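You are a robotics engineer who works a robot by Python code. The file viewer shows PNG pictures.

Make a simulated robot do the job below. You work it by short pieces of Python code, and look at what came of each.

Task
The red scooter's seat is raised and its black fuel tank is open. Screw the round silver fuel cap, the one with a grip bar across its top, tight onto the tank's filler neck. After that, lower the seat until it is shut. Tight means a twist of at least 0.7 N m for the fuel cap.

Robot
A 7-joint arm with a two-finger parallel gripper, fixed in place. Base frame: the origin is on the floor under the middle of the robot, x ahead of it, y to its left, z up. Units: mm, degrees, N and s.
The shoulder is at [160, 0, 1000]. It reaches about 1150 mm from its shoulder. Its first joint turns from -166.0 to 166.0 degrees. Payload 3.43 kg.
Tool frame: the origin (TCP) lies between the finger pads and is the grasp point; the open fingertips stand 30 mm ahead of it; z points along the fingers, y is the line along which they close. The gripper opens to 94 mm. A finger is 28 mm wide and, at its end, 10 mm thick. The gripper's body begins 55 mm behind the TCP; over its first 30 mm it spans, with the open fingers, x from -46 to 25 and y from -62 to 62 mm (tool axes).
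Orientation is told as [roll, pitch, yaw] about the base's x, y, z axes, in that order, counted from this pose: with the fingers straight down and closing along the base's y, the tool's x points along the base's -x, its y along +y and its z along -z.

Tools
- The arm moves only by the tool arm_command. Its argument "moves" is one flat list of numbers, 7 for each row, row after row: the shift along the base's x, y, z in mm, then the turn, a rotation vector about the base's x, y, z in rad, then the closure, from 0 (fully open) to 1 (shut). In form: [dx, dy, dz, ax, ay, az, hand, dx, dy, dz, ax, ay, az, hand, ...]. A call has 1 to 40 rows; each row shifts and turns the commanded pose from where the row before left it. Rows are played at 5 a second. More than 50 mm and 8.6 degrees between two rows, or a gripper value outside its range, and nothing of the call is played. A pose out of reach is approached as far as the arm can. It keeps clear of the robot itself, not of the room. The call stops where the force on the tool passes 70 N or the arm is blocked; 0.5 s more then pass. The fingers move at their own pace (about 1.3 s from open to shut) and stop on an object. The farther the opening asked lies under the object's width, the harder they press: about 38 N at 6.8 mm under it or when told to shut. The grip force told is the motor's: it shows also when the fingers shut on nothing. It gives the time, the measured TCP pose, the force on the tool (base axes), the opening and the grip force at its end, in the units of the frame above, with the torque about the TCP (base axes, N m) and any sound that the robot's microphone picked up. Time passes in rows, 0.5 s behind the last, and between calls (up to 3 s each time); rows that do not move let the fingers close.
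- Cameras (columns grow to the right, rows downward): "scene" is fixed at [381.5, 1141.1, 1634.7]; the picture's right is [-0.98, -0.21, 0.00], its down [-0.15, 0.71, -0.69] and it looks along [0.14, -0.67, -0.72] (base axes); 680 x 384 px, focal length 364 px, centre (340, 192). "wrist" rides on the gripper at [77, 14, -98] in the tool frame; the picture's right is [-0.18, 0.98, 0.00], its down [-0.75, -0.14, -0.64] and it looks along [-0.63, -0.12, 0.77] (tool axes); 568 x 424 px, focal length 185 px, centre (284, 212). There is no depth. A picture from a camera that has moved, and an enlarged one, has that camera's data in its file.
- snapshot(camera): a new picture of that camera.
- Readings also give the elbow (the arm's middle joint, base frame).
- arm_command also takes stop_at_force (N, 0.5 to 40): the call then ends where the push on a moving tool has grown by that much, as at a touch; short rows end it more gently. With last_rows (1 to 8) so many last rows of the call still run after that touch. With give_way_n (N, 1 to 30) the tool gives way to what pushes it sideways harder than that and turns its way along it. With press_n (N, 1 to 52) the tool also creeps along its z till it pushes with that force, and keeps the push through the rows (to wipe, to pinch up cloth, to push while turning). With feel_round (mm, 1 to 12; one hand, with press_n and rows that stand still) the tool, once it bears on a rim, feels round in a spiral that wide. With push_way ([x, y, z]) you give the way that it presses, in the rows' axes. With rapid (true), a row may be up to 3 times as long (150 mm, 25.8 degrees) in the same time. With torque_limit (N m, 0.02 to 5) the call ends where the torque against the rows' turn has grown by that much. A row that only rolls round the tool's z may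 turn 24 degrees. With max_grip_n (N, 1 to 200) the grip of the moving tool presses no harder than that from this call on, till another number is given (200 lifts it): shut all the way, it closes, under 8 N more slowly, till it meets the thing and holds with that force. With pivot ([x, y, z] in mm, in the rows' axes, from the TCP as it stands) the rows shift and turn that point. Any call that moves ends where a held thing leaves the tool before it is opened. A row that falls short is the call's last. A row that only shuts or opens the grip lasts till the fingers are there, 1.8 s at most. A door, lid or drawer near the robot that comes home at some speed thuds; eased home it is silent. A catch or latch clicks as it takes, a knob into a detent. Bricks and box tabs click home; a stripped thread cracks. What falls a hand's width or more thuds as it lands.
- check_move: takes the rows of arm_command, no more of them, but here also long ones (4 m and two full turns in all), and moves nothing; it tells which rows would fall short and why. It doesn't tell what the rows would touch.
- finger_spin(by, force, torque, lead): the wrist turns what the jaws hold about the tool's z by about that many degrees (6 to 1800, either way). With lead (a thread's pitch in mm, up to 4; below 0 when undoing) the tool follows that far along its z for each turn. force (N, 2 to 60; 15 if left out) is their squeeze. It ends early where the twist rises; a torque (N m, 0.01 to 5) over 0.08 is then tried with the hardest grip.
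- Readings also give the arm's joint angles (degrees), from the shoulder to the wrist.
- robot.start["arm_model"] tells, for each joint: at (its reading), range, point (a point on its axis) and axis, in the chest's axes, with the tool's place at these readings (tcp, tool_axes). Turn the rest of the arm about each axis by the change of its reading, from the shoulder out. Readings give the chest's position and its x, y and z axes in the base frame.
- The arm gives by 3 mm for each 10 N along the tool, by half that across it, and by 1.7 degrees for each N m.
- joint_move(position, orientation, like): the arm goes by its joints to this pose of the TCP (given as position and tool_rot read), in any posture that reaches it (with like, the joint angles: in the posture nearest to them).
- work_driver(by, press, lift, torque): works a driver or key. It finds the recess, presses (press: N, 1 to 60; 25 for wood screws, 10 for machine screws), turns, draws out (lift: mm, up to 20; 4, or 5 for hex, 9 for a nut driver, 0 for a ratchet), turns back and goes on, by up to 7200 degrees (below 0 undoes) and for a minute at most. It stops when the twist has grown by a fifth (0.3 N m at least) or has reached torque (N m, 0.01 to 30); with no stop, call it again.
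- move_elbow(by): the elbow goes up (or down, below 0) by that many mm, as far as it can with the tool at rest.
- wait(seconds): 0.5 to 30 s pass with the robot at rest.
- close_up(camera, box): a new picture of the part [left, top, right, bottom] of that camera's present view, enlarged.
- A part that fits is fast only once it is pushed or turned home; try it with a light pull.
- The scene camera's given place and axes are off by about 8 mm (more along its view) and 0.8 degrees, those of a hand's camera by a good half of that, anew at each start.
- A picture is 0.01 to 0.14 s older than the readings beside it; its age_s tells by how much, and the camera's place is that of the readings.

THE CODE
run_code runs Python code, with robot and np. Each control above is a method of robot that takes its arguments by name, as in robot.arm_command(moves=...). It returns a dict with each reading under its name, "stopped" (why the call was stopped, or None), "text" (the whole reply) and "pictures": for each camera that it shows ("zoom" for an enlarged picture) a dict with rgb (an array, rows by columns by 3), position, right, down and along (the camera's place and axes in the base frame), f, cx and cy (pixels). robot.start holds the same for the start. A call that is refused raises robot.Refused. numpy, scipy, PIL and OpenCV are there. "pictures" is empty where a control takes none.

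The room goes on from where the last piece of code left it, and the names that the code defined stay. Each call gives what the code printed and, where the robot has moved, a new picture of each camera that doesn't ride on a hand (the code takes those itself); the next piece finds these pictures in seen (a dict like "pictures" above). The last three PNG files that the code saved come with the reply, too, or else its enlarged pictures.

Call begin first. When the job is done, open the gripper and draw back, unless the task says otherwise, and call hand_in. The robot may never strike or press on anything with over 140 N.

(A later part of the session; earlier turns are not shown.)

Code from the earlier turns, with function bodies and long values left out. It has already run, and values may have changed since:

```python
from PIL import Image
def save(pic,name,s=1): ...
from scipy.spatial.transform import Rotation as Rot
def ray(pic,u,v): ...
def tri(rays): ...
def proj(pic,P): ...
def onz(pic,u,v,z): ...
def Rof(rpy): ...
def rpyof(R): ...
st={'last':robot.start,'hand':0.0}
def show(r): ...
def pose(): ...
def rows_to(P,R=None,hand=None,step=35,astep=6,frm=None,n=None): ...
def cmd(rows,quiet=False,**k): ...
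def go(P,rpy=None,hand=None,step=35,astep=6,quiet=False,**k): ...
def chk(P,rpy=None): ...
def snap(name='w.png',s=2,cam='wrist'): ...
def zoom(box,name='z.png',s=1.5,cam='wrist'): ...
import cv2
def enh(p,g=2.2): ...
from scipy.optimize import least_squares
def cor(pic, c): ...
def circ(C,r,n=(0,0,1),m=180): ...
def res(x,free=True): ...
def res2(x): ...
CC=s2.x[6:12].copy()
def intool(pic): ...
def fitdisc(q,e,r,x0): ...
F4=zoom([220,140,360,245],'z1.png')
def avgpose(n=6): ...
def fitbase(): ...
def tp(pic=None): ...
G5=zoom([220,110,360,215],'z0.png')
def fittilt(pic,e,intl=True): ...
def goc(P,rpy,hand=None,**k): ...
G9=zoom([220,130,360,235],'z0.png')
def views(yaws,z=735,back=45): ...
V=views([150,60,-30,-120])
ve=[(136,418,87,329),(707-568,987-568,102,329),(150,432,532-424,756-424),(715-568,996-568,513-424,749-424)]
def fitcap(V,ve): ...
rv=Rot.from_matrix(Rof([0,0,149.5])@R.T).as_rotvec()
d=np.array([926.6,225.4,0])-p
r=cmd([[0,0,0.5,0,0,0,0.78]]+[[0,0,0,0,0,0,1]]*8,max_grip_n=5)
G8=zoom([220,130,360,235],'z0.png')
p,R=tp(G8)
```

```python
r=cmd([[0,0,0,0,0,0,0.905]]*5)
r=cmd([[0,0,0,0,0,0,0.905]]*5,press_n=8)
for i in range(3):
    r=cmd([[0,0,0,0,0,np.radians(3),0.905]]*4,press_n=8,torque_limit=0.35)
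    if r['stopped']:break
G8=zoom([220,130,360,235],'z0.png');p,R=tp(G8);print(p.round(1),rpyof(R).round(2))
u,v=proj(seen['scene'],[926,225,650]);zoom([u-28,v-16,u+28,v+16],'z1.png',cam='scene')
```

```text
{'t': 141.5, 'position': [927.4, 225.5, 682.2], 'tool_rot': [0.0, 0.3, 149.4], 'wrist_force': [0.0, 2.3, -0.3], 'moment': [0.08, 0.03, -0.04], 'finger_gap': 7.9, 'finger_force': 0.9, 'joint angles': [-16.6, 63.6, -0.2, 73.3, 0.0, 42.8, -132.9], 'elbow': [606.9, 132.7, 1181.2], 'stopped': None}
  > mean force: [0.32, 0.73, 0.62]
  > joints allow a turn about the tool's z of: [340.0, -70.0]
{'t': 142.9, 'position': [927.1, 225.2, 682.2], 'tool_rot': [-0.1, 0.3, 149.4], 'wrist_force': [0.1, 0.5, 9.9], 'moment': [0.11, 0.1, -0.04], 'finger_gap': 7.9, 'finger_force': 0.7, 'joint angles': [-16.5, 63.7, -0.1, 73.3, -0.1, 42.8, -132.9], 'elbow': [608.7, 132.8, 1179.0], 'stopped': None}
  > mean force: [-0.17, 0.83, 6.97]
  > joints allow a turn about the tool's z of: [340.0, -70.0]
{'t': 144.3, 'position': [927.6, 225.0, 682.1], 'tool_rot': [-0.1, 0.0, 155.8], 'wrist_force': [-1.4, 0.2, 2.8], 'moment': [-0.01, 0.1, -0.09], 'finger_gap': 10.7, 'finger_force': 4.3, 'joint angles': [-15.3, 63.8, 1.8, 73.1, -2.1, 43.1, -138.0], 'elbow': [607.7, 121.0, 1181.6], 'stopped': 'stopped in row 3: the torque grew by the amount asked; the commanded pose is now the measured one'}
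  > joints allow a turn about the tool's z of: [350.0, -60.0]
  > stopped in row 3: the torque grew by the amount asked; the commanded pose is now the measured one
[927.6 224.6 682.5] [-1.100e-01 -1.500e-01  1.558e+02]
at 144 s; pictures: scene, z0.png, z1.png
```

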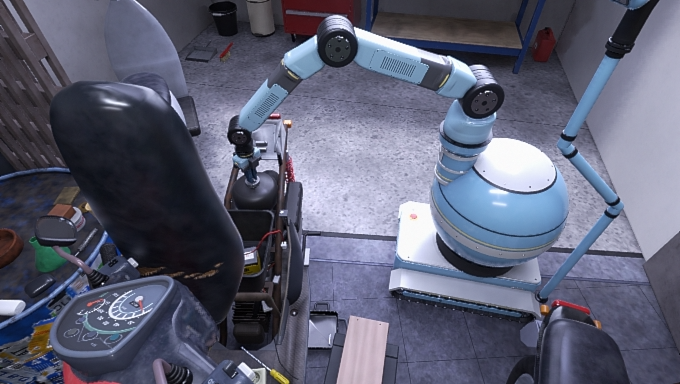

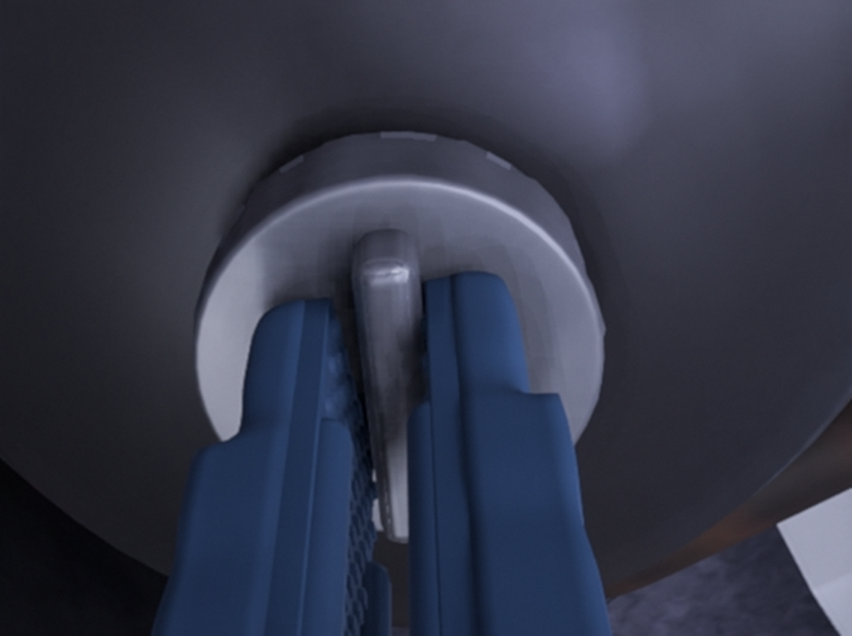

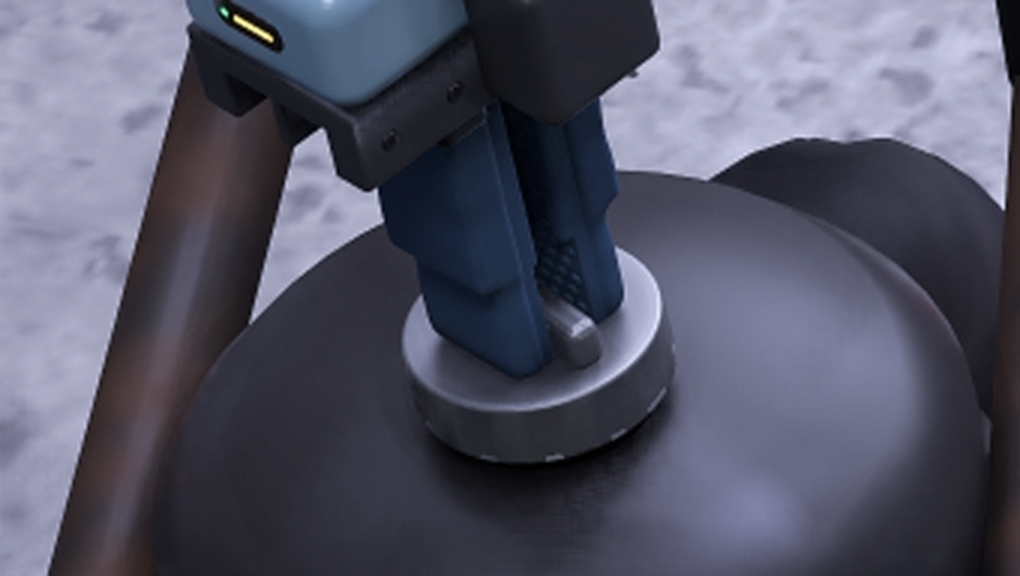

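```python
r=cmd([[0,0,0.4,0,0,np.radians(-2.7),0.905]]*2,True)
r=cmd([[0,0,0,0,0,0,1]]*6,max_grip_n=200)
r=cmd([[0,0,0.7,0,0,0,1]]*6+[[0,0,0,0,0,0,1]]*2,stop_at_force=14)
G8=zoom([220,130,360,235],'z0.png');p,R=tp(G8);print(p.round(1),rpyof(R).round(2))
u,v=proj(seen['scene'],[926,225,650]);zoom([u-28,v-16,u+28,v+16],'z1.png',cam='scene')
```

```text
{'t': 146.9, 'position': [928.5, 224.3, 682.1], 'tool_rot': [-0.4, -0.1, 150.3], 'wrist_force': [-1.7, -0.7, 1.3], 'moment': [-0.03, 0.04, -0.32], 'finger_gap': 7.0, 'finger_force': 37.7, 'joint angles': [-15.8, 63.7, 0.8, 73.1, -0.8, 42.8, -133.7], 'elbow': [608.9, 126.1, 1181.6], 'stopped': None}
  > mean force: [-1.32, -0.68, 0.55]
  > joints allow a turn about the tool's z of: [340.0, -70.0]
{'t': 148.7, 'position': [928.5, 225.1, 684.8], 'tool_rot': [-0.5, 0.1, 150.9], 'wrist_force': [1.4, 0.6, -0.6], 'moment': [-0.01, -0.01, -0.05], 'finger_gap': 6.9, 'finger_force': 37.6, 'joint angles': [-15.7, 63.4, 1.0, 73.5, -1.0, 42.7, -134.1], 'elbow': [606.6, 126.4, 1185.8], 'stopped': None}
  > mean force: [0.25, 0.47, -0.5]
  > joints allow a turn about the tool's z of: [340.0, -70.0]
[927.4 223.2 684.4] [-4.4000e-01  1.0000e-01  1.5114e+02]
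at 149 s; pictures: scene, z0.png, z1.png
```

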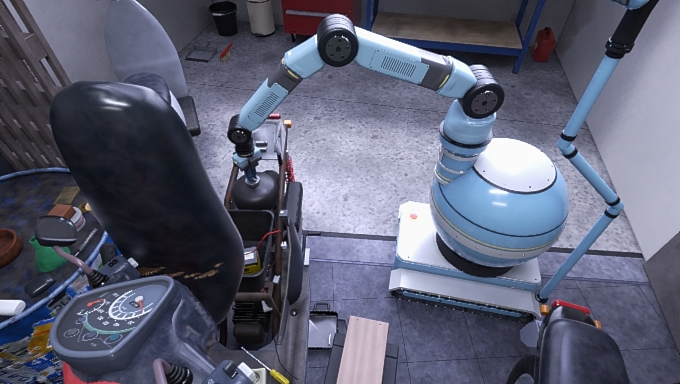

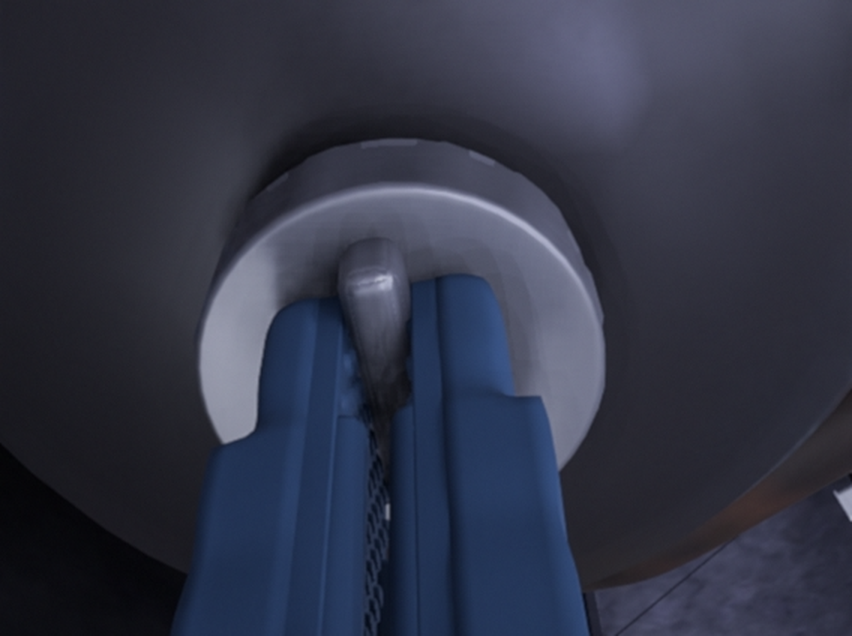

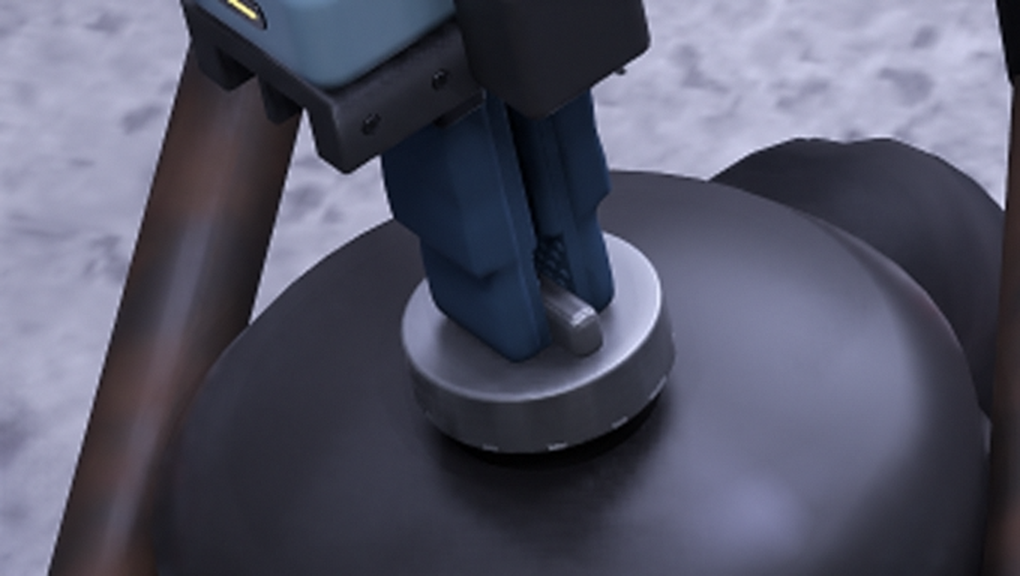

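```python
r=cmd([[0,0,3,0,0,0,1]]*7+[[0,0,0,0,0,0,1]]*2,stop_at_force=10)
K1=zoom([230,140,340,222],'z0.png')
from scipy.ndimage import map_coordinates,gaussian_filter
def edgefit(pic,x0,angs,intl=True,w=7,name=None,r=28):
    q=cor(intool(pic),CC) if intl else cor(pic,CC)
    g=gaussian_filter(np.array(pic['rgb']).astype(float).mean(2),0.9);x=np.array(x0,float)
    def pts(x,a):
        n=np.array([x[3],x[4],1]);n/=np.linalg.norm(n);e1=np.cross([0,1,0],n);e1/=np.linalg.norm(e1);e2=np.cross(n,e1)
        P=x[:3]+r*(np.outer(np.cos(a),e1)+np.outer(np.sin(a),e2));return np.array(proj(q,P)).T
    a=np.radians(angs)
    for it,ww in enumerate([w,4,3]):
        p=pts(x,a);tg=pts(x,a+0.01)-p;tg/=np.linalg.norm(tg,axis=1)[:,None];nr=np.c_[tg[:,1],-tg[:,0]]
        c=np.array(proj(q,x[:3]));nr*=np.sign(((p-c)*nr).sum(1))[:,None]
        s_=np.arange(-ww,ww+.01,0.25);E=[]
        for pi,ni in zip(p,nr):
            pr=map_coordinates(g,[pi[1]+s_*ni[1]-.5,pi[0]+s_*ni[0]-.5],order=1);d=np.gradient(pr);E.append(pi+s_[np.argmin(d)]*ni)
        E=np.array(E)
        f=lambda x:((pts(x,a)-E)*nr).sum(1)
        s=least_squares(f,x,loss='soft_l1',f_scale=0.5);x=s.x
    print('c',x[:3].round(2),'tilt deg',np.degrees(np.arctan(x[3:5])).round(2),'rms',np.std(s.fun).round(2))
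    if name:
        im=cv2.resize(enh(pic,1.5),None,fx=2,fy=2)
        for e in E:cv2.circle(im,(int(e[0]*2),int(e[1]*2)),2,(255,0,0),-1)
        Image.fromarray(im).save(name)
    return x
angs=np.arange(-112,113,3)
xk=edgefit(K1,[-1,-0.5,35,-0.02,0],angs,name='e.png')
print('refs')
for pic,x0 in [(F4,[1.2,-1.2,18.4,0,0]),(G5,[1.2,-1.2,18.4,0,0]),(G9,[8.4,.3,34.6,-.06,0])]:
    edgefit(pic,x0,np.arange(-85,86,3));print(rpyof(tp(pic)[1]).round(2))
```

```text
{'t': 150.7, 'position': [928.2, 223.6, 706.4], 'tool_rot': [-0.4, 0.0, 150.9], 'wrist_force': [-0.3, -0.3, 0.7], 'moment': [-0.02, -0.03, -0.04], 'finger_gap': 6.9, 'finger_force': 38.1, 'joint angles': [-15.5, 61.6, 1.2, 74.1, -1.2, 44.0, -134.0], 'elbow': [600.5, 122.8, 1201.0], 'stopped': None}
  > mean force: [-0.46, 0.09, -0.2]
  > joints allow a turn about the tool's z of: [340.0, -70.0]
c [-2.94 -0.96 34.63] tilt deg [-3.85  0.05] rms 1.19
refs
c [ 0.23 -1.64 22.19] tilt deg [5.56 0.24] rms 0.67
[ 0.   -0.42 -0.23]
c [ 0.74 -1.39 21.58] tilt deg [4.84 0.59] rms 1.13
[-9.0000e-02 -1.0000e-02  1.5013e+02]
c [ 8.59  0.65 31.46] tilt deg [-5.86  4.23] rms 1.21
[  0.24  -0.66 149.28]
at 151 s; pictures: scene, z0.png, e.png
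```

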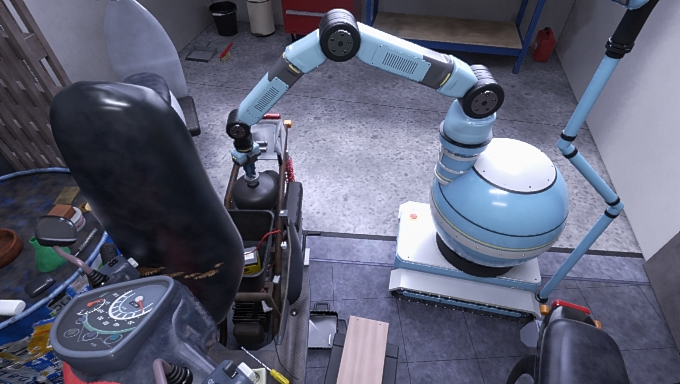

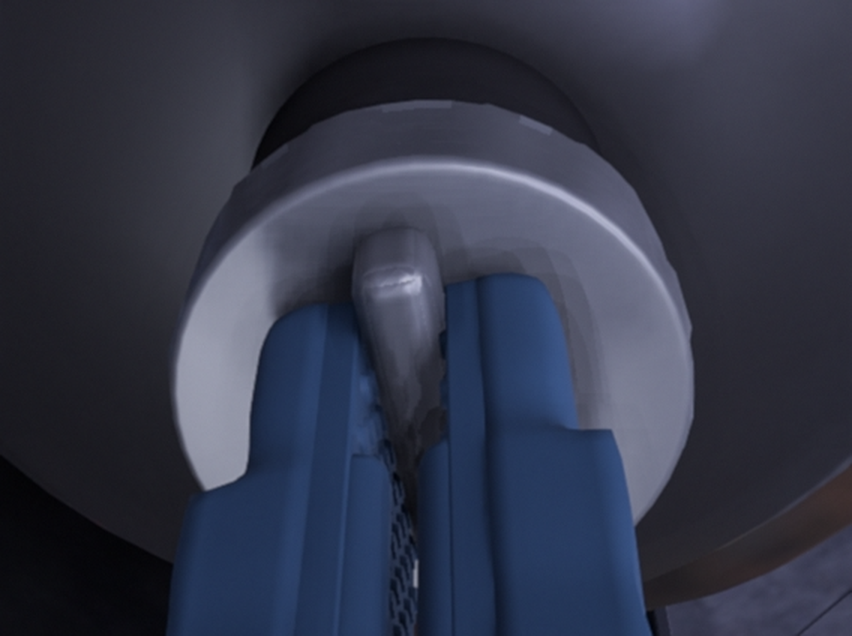

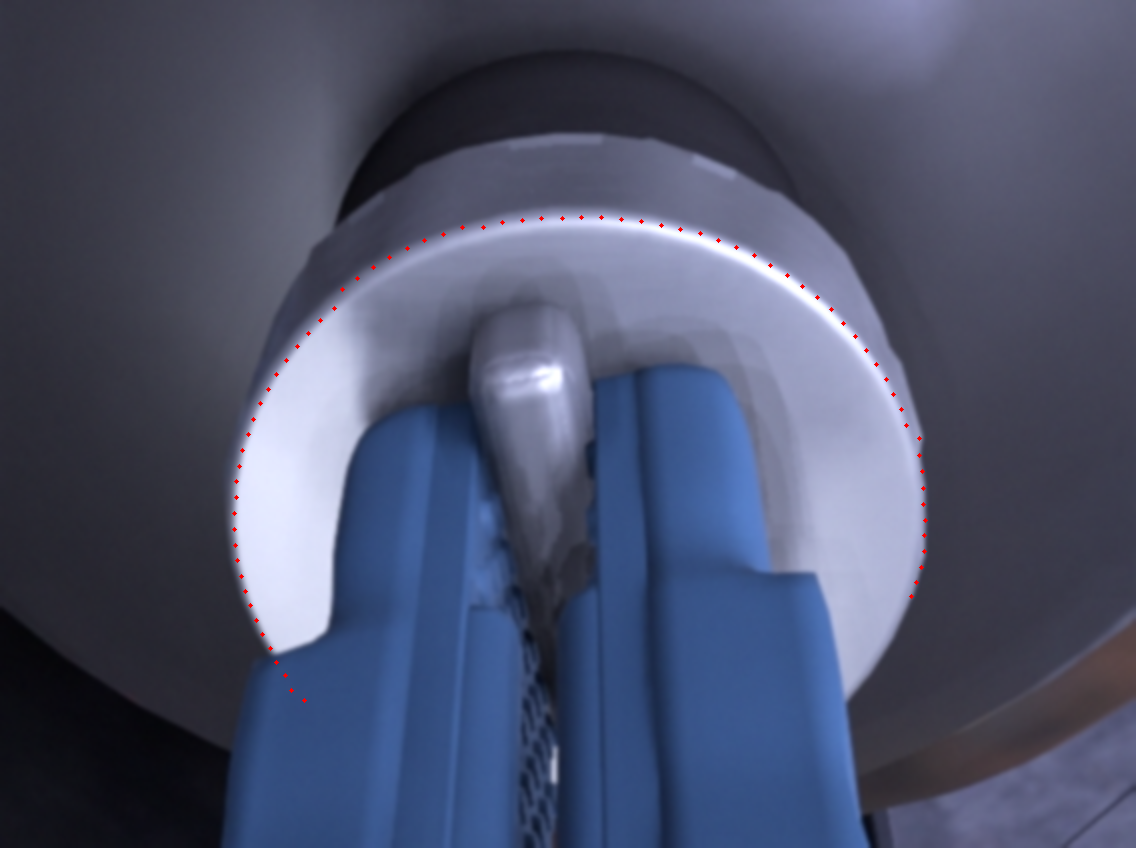

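```python
r=goc([926,225,800],[0,0,150],quiet=True)
r=goc([880,235,900],[0,0,60],quiet=True,astep=8)
r=goc([620,350,950],[0,0,0],quiet=True)
r=goc([400,620,850],[0,0,0],quiet=True);print(r['position'],r['stopped'])
r=goc([398,679,520],[0,0,0],quiet=True);print(r['position'],r['stopped'])
r=goc([398,679,455],[0,0,0],quiet=True,step=15);print(r['position'],r['stopped'],r['finger_gap'])
r=cmd([[0,0,-1.2,0,0,0,1]]*20,stop_at_force=3)
K2=zoom([230,140,340,222],'z0.png')
```

```text
[401.5, 619.0, 849.6] None
[397.5, 678.1, 515.6] None
[397.7, 680.6, 455.1] None 6.9
{'t': 167.8, 'position': [397.6, 679.2, 439.6], 'tool_rot': [0.1, -0.1, -0.2], 'wrist_force': [0.3, -0.7, 1.5], 'moment': [-0.01, 0.06, 0.04], 'finger_gap': 6.9, 'finger_force': 37.6, 'joint angles': [-83.2, 83.6, -19.9, 74.4, 43.3, 29.4, 41.7], 'elbow': [232.5, 495.8, 1016.6], 'stopped': "stopped in row 15: the force on the tool changed by as much as was asked; the commanded pose now lies on the row's line, as far along as the tool got"}
  > joints allow a turn about the tool's z of: [140.0, -280.0]
  > stopped in row 15: the force on the tool changed by as much as was asked; the commanded pose now lies on the row's line, as far along as the tool got
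at 168 s; pictures: scene, z0.png
```

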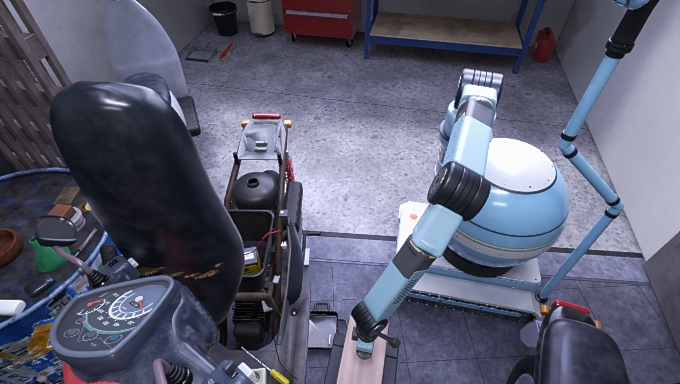

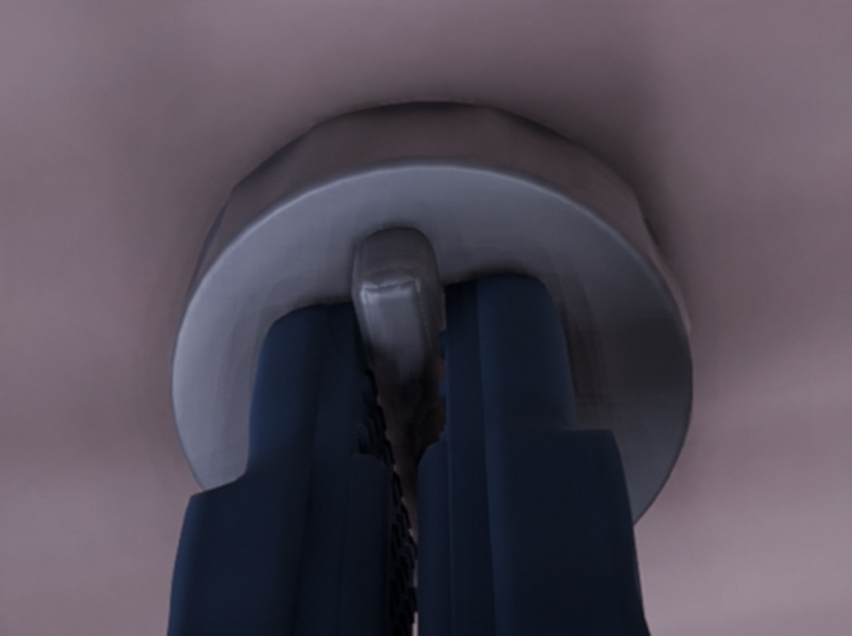

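```python
r=cmd([[0,0,0,0,0,0,0.8]]*4)
K3=zoom([230,140,340,222],'z0.png');p,R=tp(K3);print(p.round(1),rpyof(R).round(2))
```

```text
{'t': 169.0, 'position': [399.5, 679.8, 439.2], 'tool_rot': [0.1, -0.1, -0.2], 'wrist_force': [-0.9, 0.9, 0.5], 'moment': [0.01, 0.0, 0.0], 'finger_gap': 18.9, 'finger_force': 0.0, 'joint angles': [-83.2, 83.7, -19.9, 74.3, 43.3, 29.4, 41.7], 'elbow': [234.1, 495.2, 1017.8], 'stopped': None}
  > mean force: [0.2, 0.04, 0.39]
  > joints allow a turn about the tool's z of: [140.0, -280.0]
[398.  679.5 439.4] [ 0.1  -0.14 -0.1 ]
at 169 s; pictures: scene, z0.png
```

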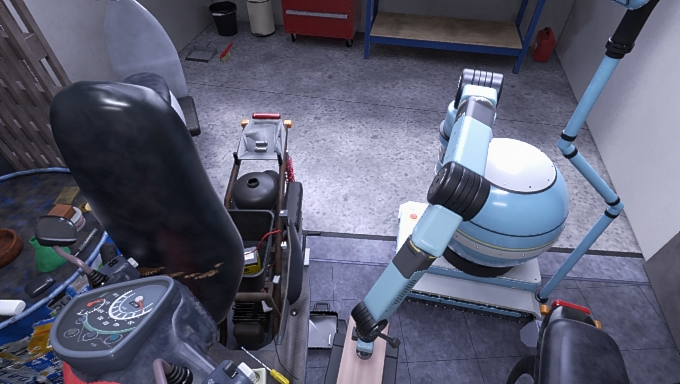

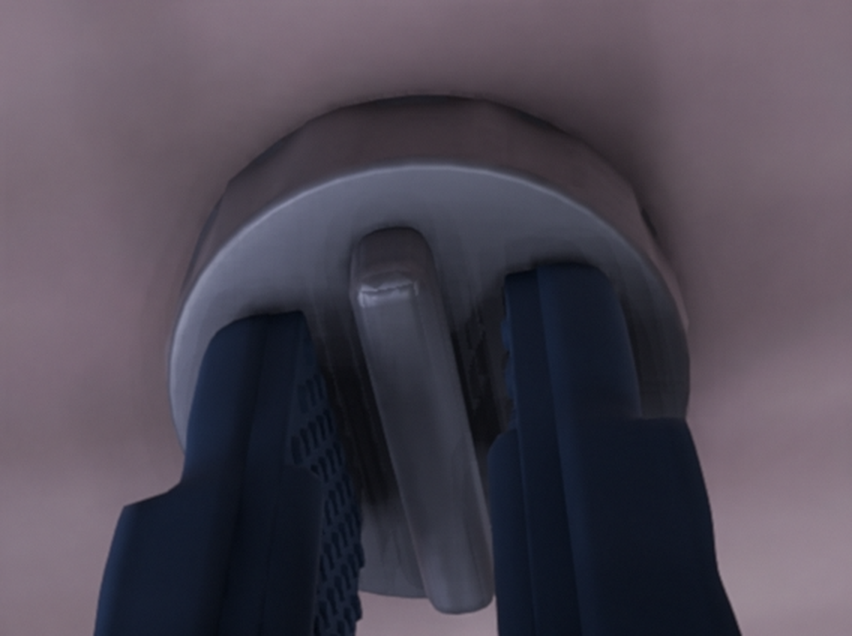

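```python
e=np.array([168,690,162,599])/1.5
c,f=fitdisc(cor(intool(K3),CC),e,28,[0,0,34]);print(c,f)
fittilt(K3,e)
r=cmd([[0,0,1.5,0,0,0,0.8],[-c[0]*0.5,0,0,0,0,0,0.8],[-c[0]*0.5,0,0,0,0,0,0.8],[0,0,-1.5,0,0,0,0.8],[0,0,0,0,0,0,0.8]])
K4=zoom([230,140,340,222],'z0.png');p,R=tp(K4);print(p.round(1),rpyof(R).round(2))
```

```text
[-2.06 -1.4  34.72] [ 0.8 -0.8 -0.8  1. ]
tool [-1.7 -1.3 34.2] tilt 0.9 base c [399.8 678.3 405.2] n [ 0.014 -0.002  1.   ] bottom c [399.6 678.3 389.2]
{'t': 170.2, 'position': [400.1, 679.9, 438.9], 'tool_rot': [0.1, -0.1, -0.2], 'wrist_force': [-0.2, -0.1, 0.3], 'moment': [-0.01, 0.0, -0.01], 'finger_gap': 18.9, 'finger_force': 0.1, 'joint angles': [-83.1, 83.7, -19.9, 74.3, 43.2, 29.4, 41.7], 'elbow': [232.4, 492.5, 1016.9], 'stopped': None}
  > joints allow a turn about the tool's z of: [140.0, -280.0]
[399.6 679.1 440.7] [ 0.12 -0.16 -0.05]
at 170 s; pictures: scene, z0.png
```

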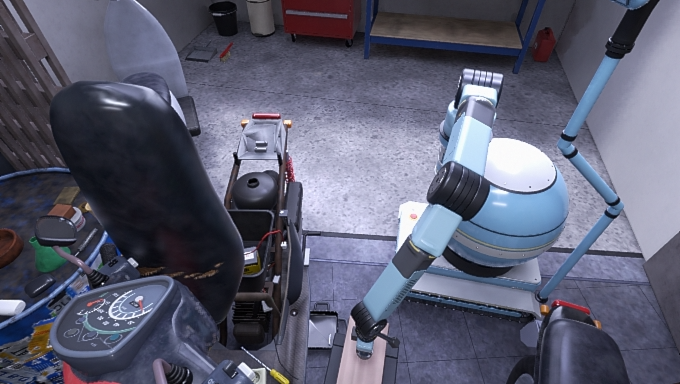

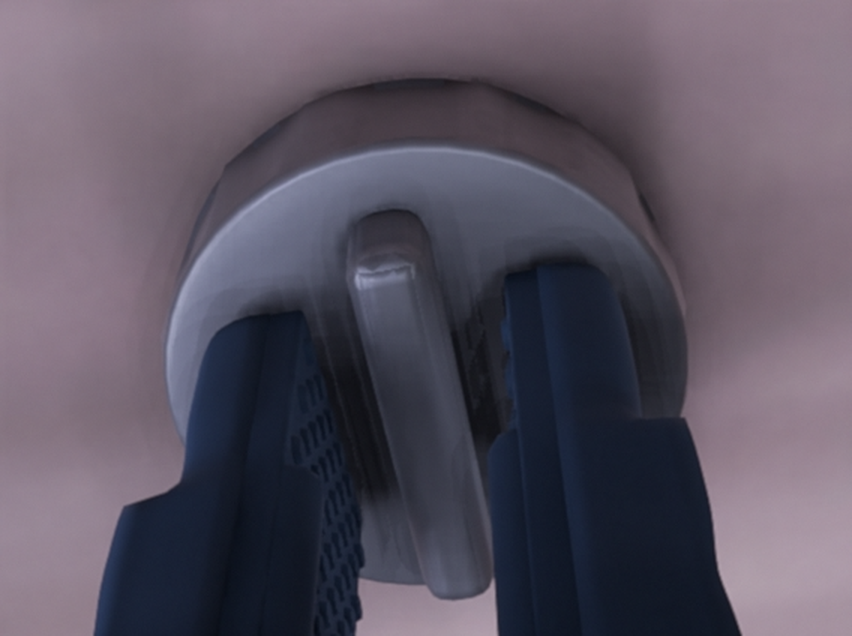

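```python
e=np.array([166,688,145,585])/1.5
c,f=fitdisc(cor(intool(K4),CC),e,28,[0,0,34]);print(c,f)
r=cmd([[0,0,-0.6,0,0,0,0.8],[0,0,0,0,0,0,0.86],[0,0,0,0,0,0,0.92]]+[[0,0,0,0,0,0,1]]*3)
K5=zoom([230,140,340,222],'z0.png');p,R=tp(K5);print(p.round(1),rpyof(R).round(2))
r=cmd([[0,0,5,0,0,0,1],[0,0,15,0,0,0,1],[0,0,30,0,0,0,1],[0,0,0,0,0,0,1]],True)
K6=zoom([230,140,340,222],'z1.png')
```

```text
[-0.8  -1.38 35.85] [ 0.8 -0.8 -0.9  1.1]
{'t': 171.7, 'position': [400.4, 678.7, 439.8], 'tool_rot': [0.1, 0.0, -0.2], 'wrist_force': [-0.2, -0.7, 1.2], 'moment': [-0.04, 0.02, -0.08], 'finger_gap': 7.0, 'finger_force': 38.1, 'joint angles': [-83.0, 83.7, -19.9, 74.1, 43.2, 29.5, 41.7], 'elbow': [235.2, 492.3, 1013.4], 'stopped': None}
  > mean force: [-0.58, 0.24, 1.12]
  > joints allow a turn about the tool's z of: [140.0, -280.0]
[399.4 679.7 439.8] [ 0.1  -0.04 -0.06]
at 173 s; pictures: scene, z0.png, z1.png
```

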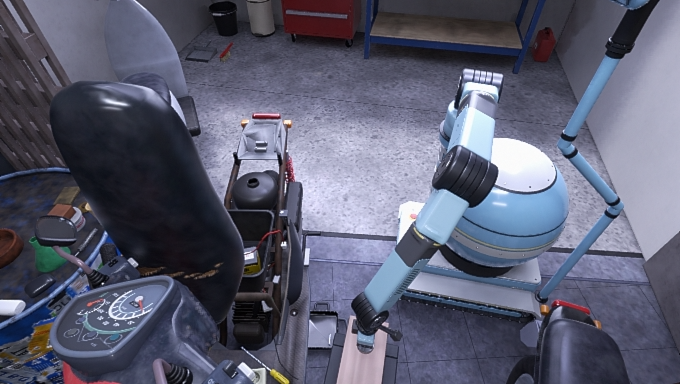

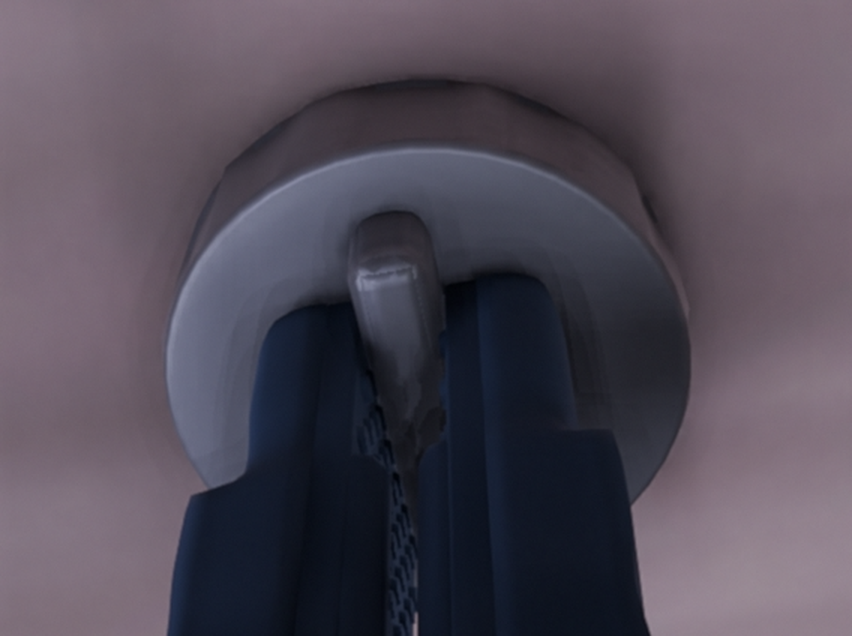

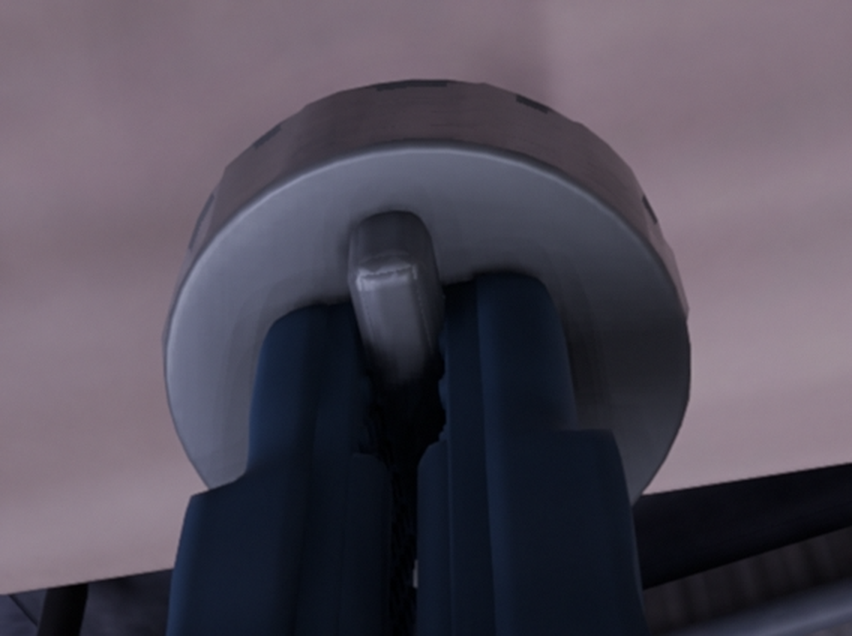

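```python
r=goc([400,600,850],[0,0,0],quiet=True)
r=goc([620,330,950],[0,0,0],quiet=True)
r=goc([926.8,225.5,850],[0,0,30],quiet=True)
r=goc([926.8,225.5,760],[0,0,150],quiet=True,astep=8);print(r['position'],r['stopped'],r['finger_gap'])
r=goc([926.8,225.5,715],[0,0,150],quiet=True,step=12)
def est():
    # mean of picture pose and reading
    p,R=tp();r=st['last'];p2=np.array(r['position']);R2=Rof(r['tool_rot'])
    return (p+p2)/2,Rot.from_matrix([R,R2]).mean().as_matrix()
for z in (706,699):
    p,R=est();print(p.round(1),rpyof(R).round(2))
    rv=Rot.from_matrix(Rof([0,0,150])@R.T).as_rotvec();d=np.array([926.9,225.5,z])-p
    r=cmd([[d[0]*0.3,d[1]*0.3,d[2]/2,*(rv*0.3),1]]*2+[[0,0,0,0,0,0,1]],True)
p,R=est();print(p.round(1),rpyof(R).round(2),r['joint angles'])
K7=zoom([230,125,340,207],'z0.png')
```

```text
[921.2, 223.9, 761.3] None 7.0
[926.8 225.2 714.3] [7.0000e-02 2.9000e-01 1.5036e+02]
[925.2 224.4 706.1] [1.3000e-01 2.3000e-01 1.4985e+02]
[927.  226.5 698.7] [-1.4000e-01 -1.5000e-01  1.4977e+02] [-15.1, 62.3, 2.3, 73.7, -2.6, 43.9, -131.8]
at 188 s; pictures: scene, z0.png
```

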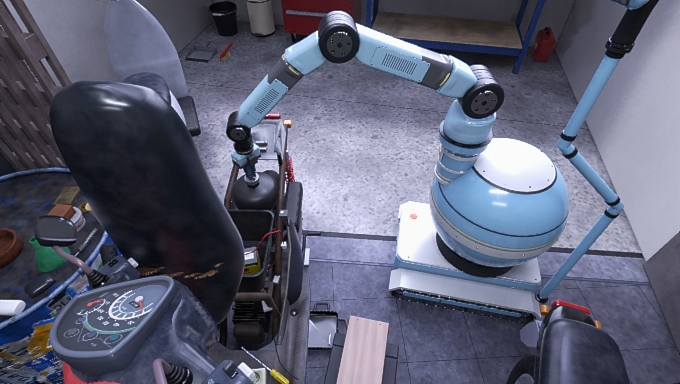

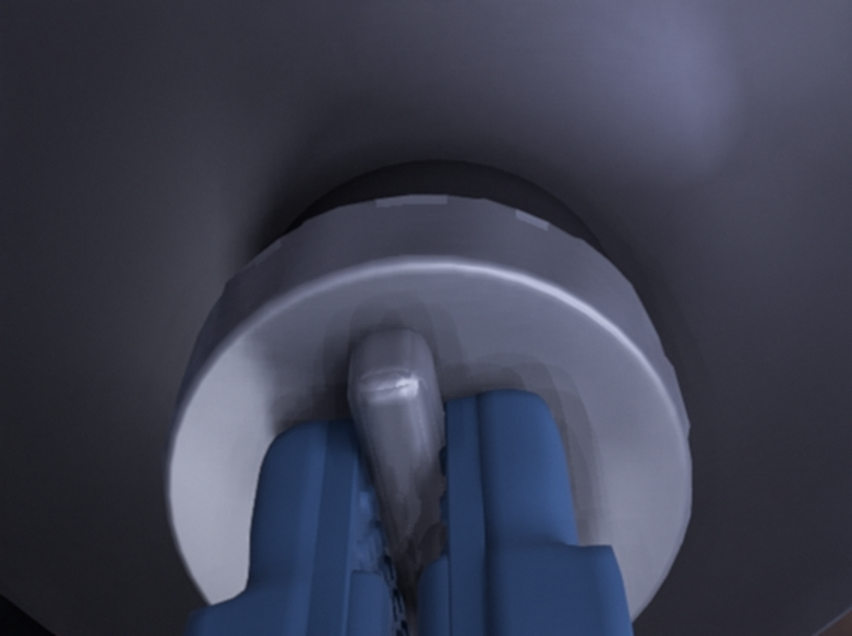

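```python
q=cor(intool(K7),CC)
pts=np.array([onz(q,u/1.5,v/1.5,69.7) for u,v in [(435,160),(290,228),(595,243),(350,180),(520,181)]])
s=least_squares(lambda x:np.linalg.norm(pts[:,:2]-x,axis=1)-23.86,[0,0]);print(s.x,s.fun)
def brief(r): print(r['position'],r['tool_rot'],'F',r.get('mean force',r['wrist_force']),'M',r['moment'],r['finger_gap'],r['stopped'])
print(r.keys())
r=cmd([[0,-0.4,-1,0,0,0,1]]+[[0,0,-0.8,0,0,0,1]]*24,stop_at_force=4,quiet=True);brief(r)
r=cmd([[0,0,0,0,0,0,1]]*8,press_n=6,quiet=True);brief(r)
r=robot.wait(seconds=1);brief(r)
```

```text
[ 0.39239701 -0.02873465] [ 0.22971454 -0.24036672 -0.10216269  0.10922234 -0.11541931]
dict_keys(['stopped', 'text', 't', 'position', 'tool_rot', 'wrist_force', 'moment', 'finger_gap', 'finger_force', 'joint angles', 'elbow', "joints allow a turn about the tool's z of", 'chest position', 'chest axes', 'pictures'])
[928.3, 225.6, 691.1] [-0.1, -0.2, 149.7] F [-0.1, 1.4, 0.9] M [-0.03, 0.04, 0.01] 7.0 stopped in row 13: the force on the tool changed by as much as was asked; the commanded pose now lies on the row's line, as far along as the tool got
[928.3, 225.6, 691.1] [-0.1, -0.1, 149.7] F [0.65, 0.68, 4.76] M [-0.07, 0.13, -0.04] 7.0 None
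[928.3, 225.6, 691.1] [-0.1, -0.2, 149.7] F [0.85, 0.51, 6.42] M [-0.04, 0.1, 0.0] 7.0 None
at 193 s; pictures: scene
```

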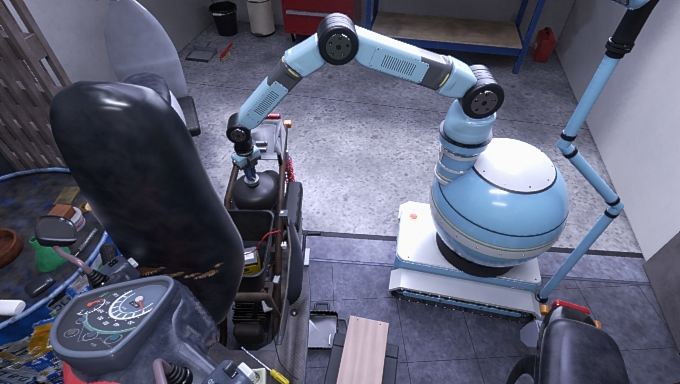

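```python
def fm(n=4):
    Fs=[];Ms=[]
    for i in range(n):
        r=robot.wait(seconds=0.5);Fs.append(r['mean force']);Ms.append(r['moment'])
    st['last']=r
    F=np.mean(Fs,0);M=np.mean(Ms,0)
    c=np.array([(-0.05*F[0]-M[1]),(M[0]-0.05*F[1])])/max(F[2],1)*1000
    print('pos',r['position'],r['tool_rot'],'F',F.round(1),'M',M.round(3),'contact',c.round(0));return F,M,c
for i in range(3):
    F,M,c=fm()
    z=st['last']['position'][2]
    if z<688.5 or np.linalg.norm(c)<10:break
    d=c/np.linalg.norm(c)*0.7
    r=cmd([[0,0,2.5,0,0,0,1],[d[0],d[1],0,0,0,0,1],[0,0,0,0,0,0,1],[0,0,-1,0,0,0,1]],True)
    r=cmd([[0,0,0,0,0,0,1]]*8,press_n=5,quiet=True);brief(r)
else: fm()
K8=zoom([230,140,340,222],'z0.png')
```

```text
pos [928.3, 225.6, 691.0] [-0.1, -0.2, 149.7] F [0.5 0.3 6.6] M [ 0.     0.13  -0.008] contact [-23.  -2.]
[928.2, 225.6, 691.1] [-0.1, -0.1, 149.7] F [1.14, -0.71, 4.35] M [0.0, 0.1, -0.02] 7.0 None
pos [928.2, 225.6, 691.1] [-0.1, -0.1, 149.7] F [1.1 0.1 4.8] M [-0.023  0.048 -0.017] contact [-21.  -5.]
[926.4, 226.3, 684.4] [-0.1, -0.3, 149.8] F [-0.17, 0.11, 1.13] M [0.01, 0.13, -0.02] 7.0 None
pos [926.4, 226.3, 684.3] [-0.2, -0.2, 149.8] F [-2.5  0.1  0.4] M [0.028 0.165 0.01 ] contact [-42.  22.]
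at 205 s; pictures: scene, z0.png
```

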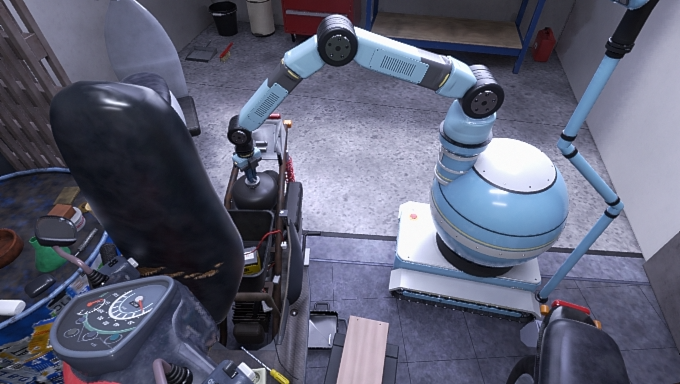

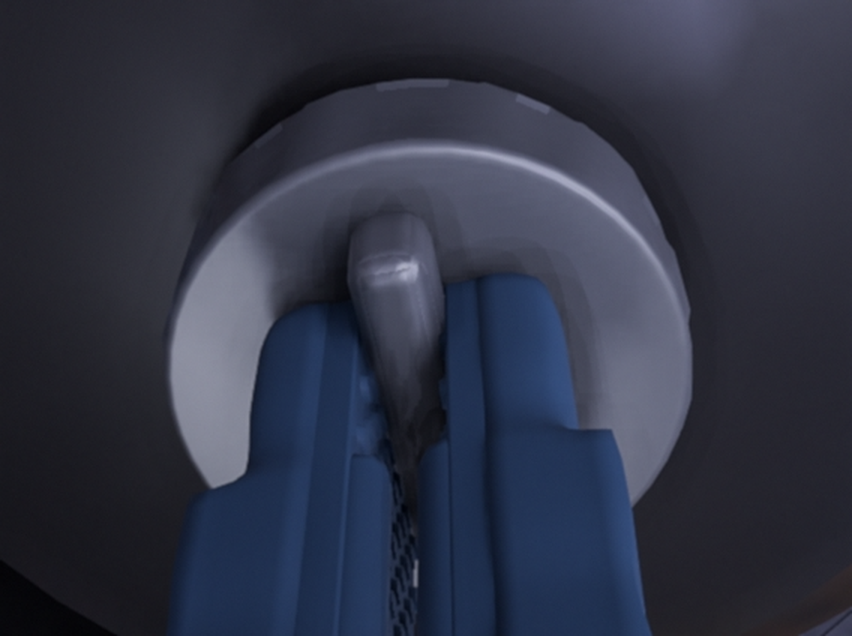

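```python
r=cmd([[-0.4,0,0,0,0,0,1]]+[[0,0,0,0,0,0,1]]*10,press_n=7,quiet=True);brief(r)
F,M,c=fm()
K8=zoom([230,140,340,222],'z0.png');p,R=tp(K8);print(p.round(1),rpyof(R).round(2))
u,v=proj(seen['scene'],[926,225,650]);zoom([u-28,v-16,u+28,v+16],'z1.png',cam='scene')
```

```text
[925.7, 225.9, 681.8] [-0.2, -0.3, 149.7] F [-3.71, -0.38, 6.17] M [0.0, 0.19, -0.02] 7.0 None
pos [925.7, 225.9, 681.7] [-0.2, -0.3, 149.7] F [-3.9 -0.5  6.6] M [ 0.     0.162 -0.018] contact [5. 4.]
[924.7 224.6 681.9] [ -0.18  -0.36 149.82]
at 209 s; pictures: scene, z0.png, z1.png
```

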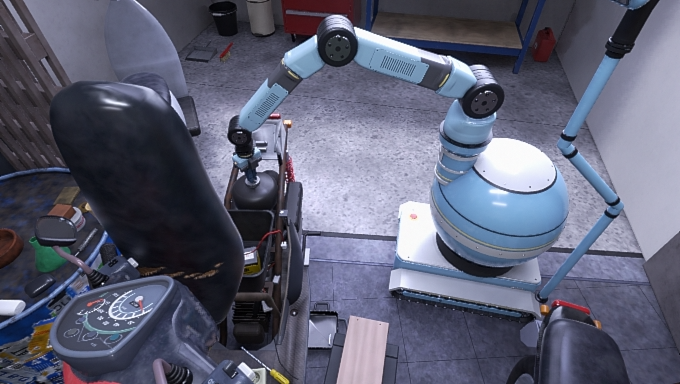

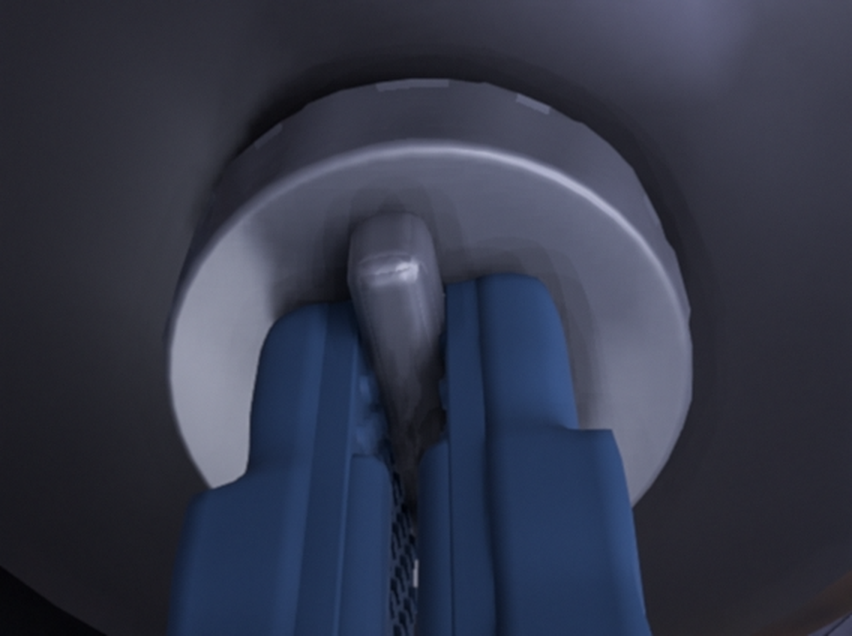

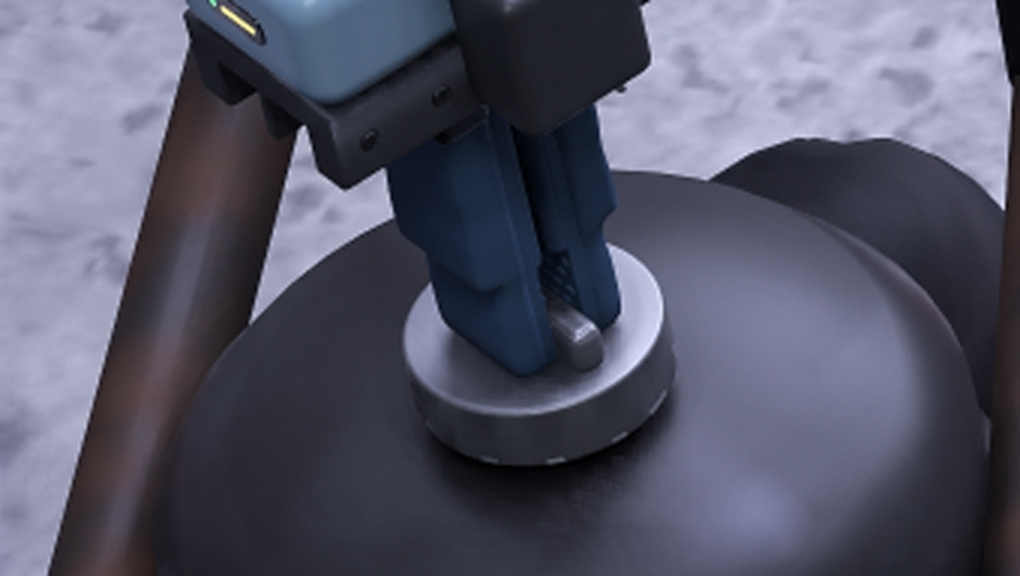

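```python
r=cmd([[-0.6,0,0,0,0,0,1]]+[[0,0,0,0,0,0,1]]*3,press_n=6,quiet=True);brief(r)
def turn(deg,per=5,press=6,lim=0.5,corr=True):
    r=st['last'];F=np.array(r.get('mean force',r['wrist_force']))
    d=np.clip(F[:2]*0.1,-0.6,0.6) if corr else np.zeros(2)
    n=int(round(abs(deg)/per))
    r=cmd([[d[0]/n,d[1]/n,0,0,0,np.radians(deg/n),1]]*n+[[0,0,0,0,0,0,1]]*3,press_n=press,torque_limit=lim,quiet=True);brief(r)
    for l in r['text'].split('\n'):
        if 'sound' in l or 'heard' in l or 'click' in l or 'crack' in l:print(l)
    return r
for i in range(3):
    r=turn(-30)
    if r['stopped']:break
K8=zoom([230,140,340,222],'z0.png');p,R=tp(K8);print(p.round(1),rpyof(R).round(2))
```

```text
[925.6, 225.9, 681.7] [-0.3, -0.2, 149.7] F [-0.89, 0.5, 5.38] M [0.03, 0.1, -0.02] 7.0 None
[927.2, 226.5, 678.8] [-0.3, -0.3, 120.1] F [-0.16, 0.44, 5.67] M [-0.02, 0.07, 0.06] 7.0 None
[927.4, 226.6, 678.4] [-0.3, -0.2, 90.0] F [0.32, 0.5, 5.34] M [-0.05, 0.04, 0.07] 7.0 None
[927.6, 225.6, 678.1] [-0.3, -0.2, 60.1] F [1.06, 1.66, 5.24] M [0.03, 0.0, 0.07] 7.0 None
[926.1 226.1 679.7] [-0.31 -0.33 60.17]
at 216 s; pictures: scene, z0.png
```

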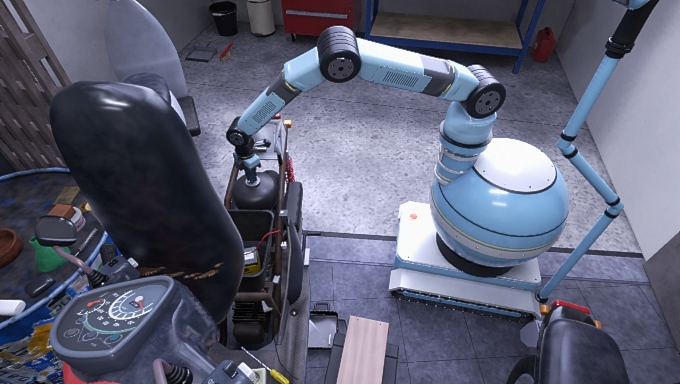

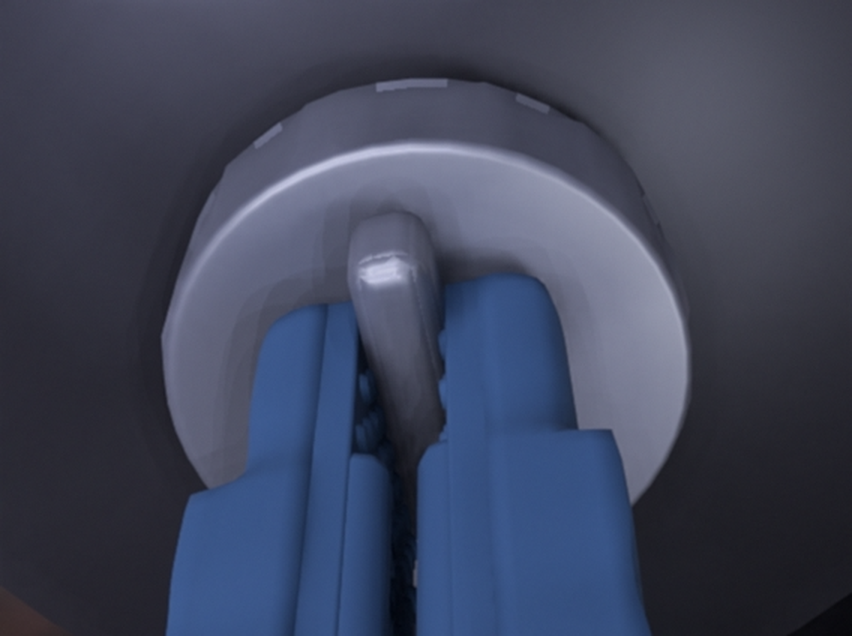

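```python
for i in range(7):
    r=turn(-30)
    if r['stopped']:break
show(r)
K8=zoom([230,140,340,222],'z0.png');p,R=tp(K8);print(p.round(1),rpyof(R).round(2))
```

```text
[927.7, 225.4, 677.8] [-0.2, -0.2, 29.9] F [3.88, 2.09, 5.26] M [0.0, 0.08, 0.04] 7.0 None
[927.5, 225.8, 677.2] [-0.3, -0.1, -0.2] F [1.15, -1.76, 4.58] M [0.0, 0.03, 0.1] 7.0 None
[927.5, 225.6, 677.0] [-0.3, -0.2, -20.6] F [-2.5, 0.3, 1.7] M [0.03, -0.02, -0.74] 7.1 stopped in row 6: the torque grew by the amount asked; the commanded pose is now the measured one
{'t': 222.0, 'position': [927.5, 225.6, 677.0], 'tool_rot': [-0.3, -0.2, -20.6], 'wrist_force': [-2.5, 0.3, 1.7], 'moment': [0.03, -0.02, -0.74], 'finger_gap': 7.1, 'finger_force': 37.9, 'joint angles': [-33.0, 68.2, -30.2, 73.0, 38.1, 48.6, 14.1], 'elbow': [569.3, 244.6, 1152.3], 'stopped': 'stopped in row 6: the torque grew by the amount asked; the commanded pose is now the measured one'}
  > joints allow a turn about the tool's z of: [170.0, -240.0]
  > stopped in row 6: the torque grew by the amount asked; the commanded pose is now the measured one
[927.2 224.8 678.2] [ -0.25  -0.26 -20.58]
at 222 s; pictures: scene, z0.png
```

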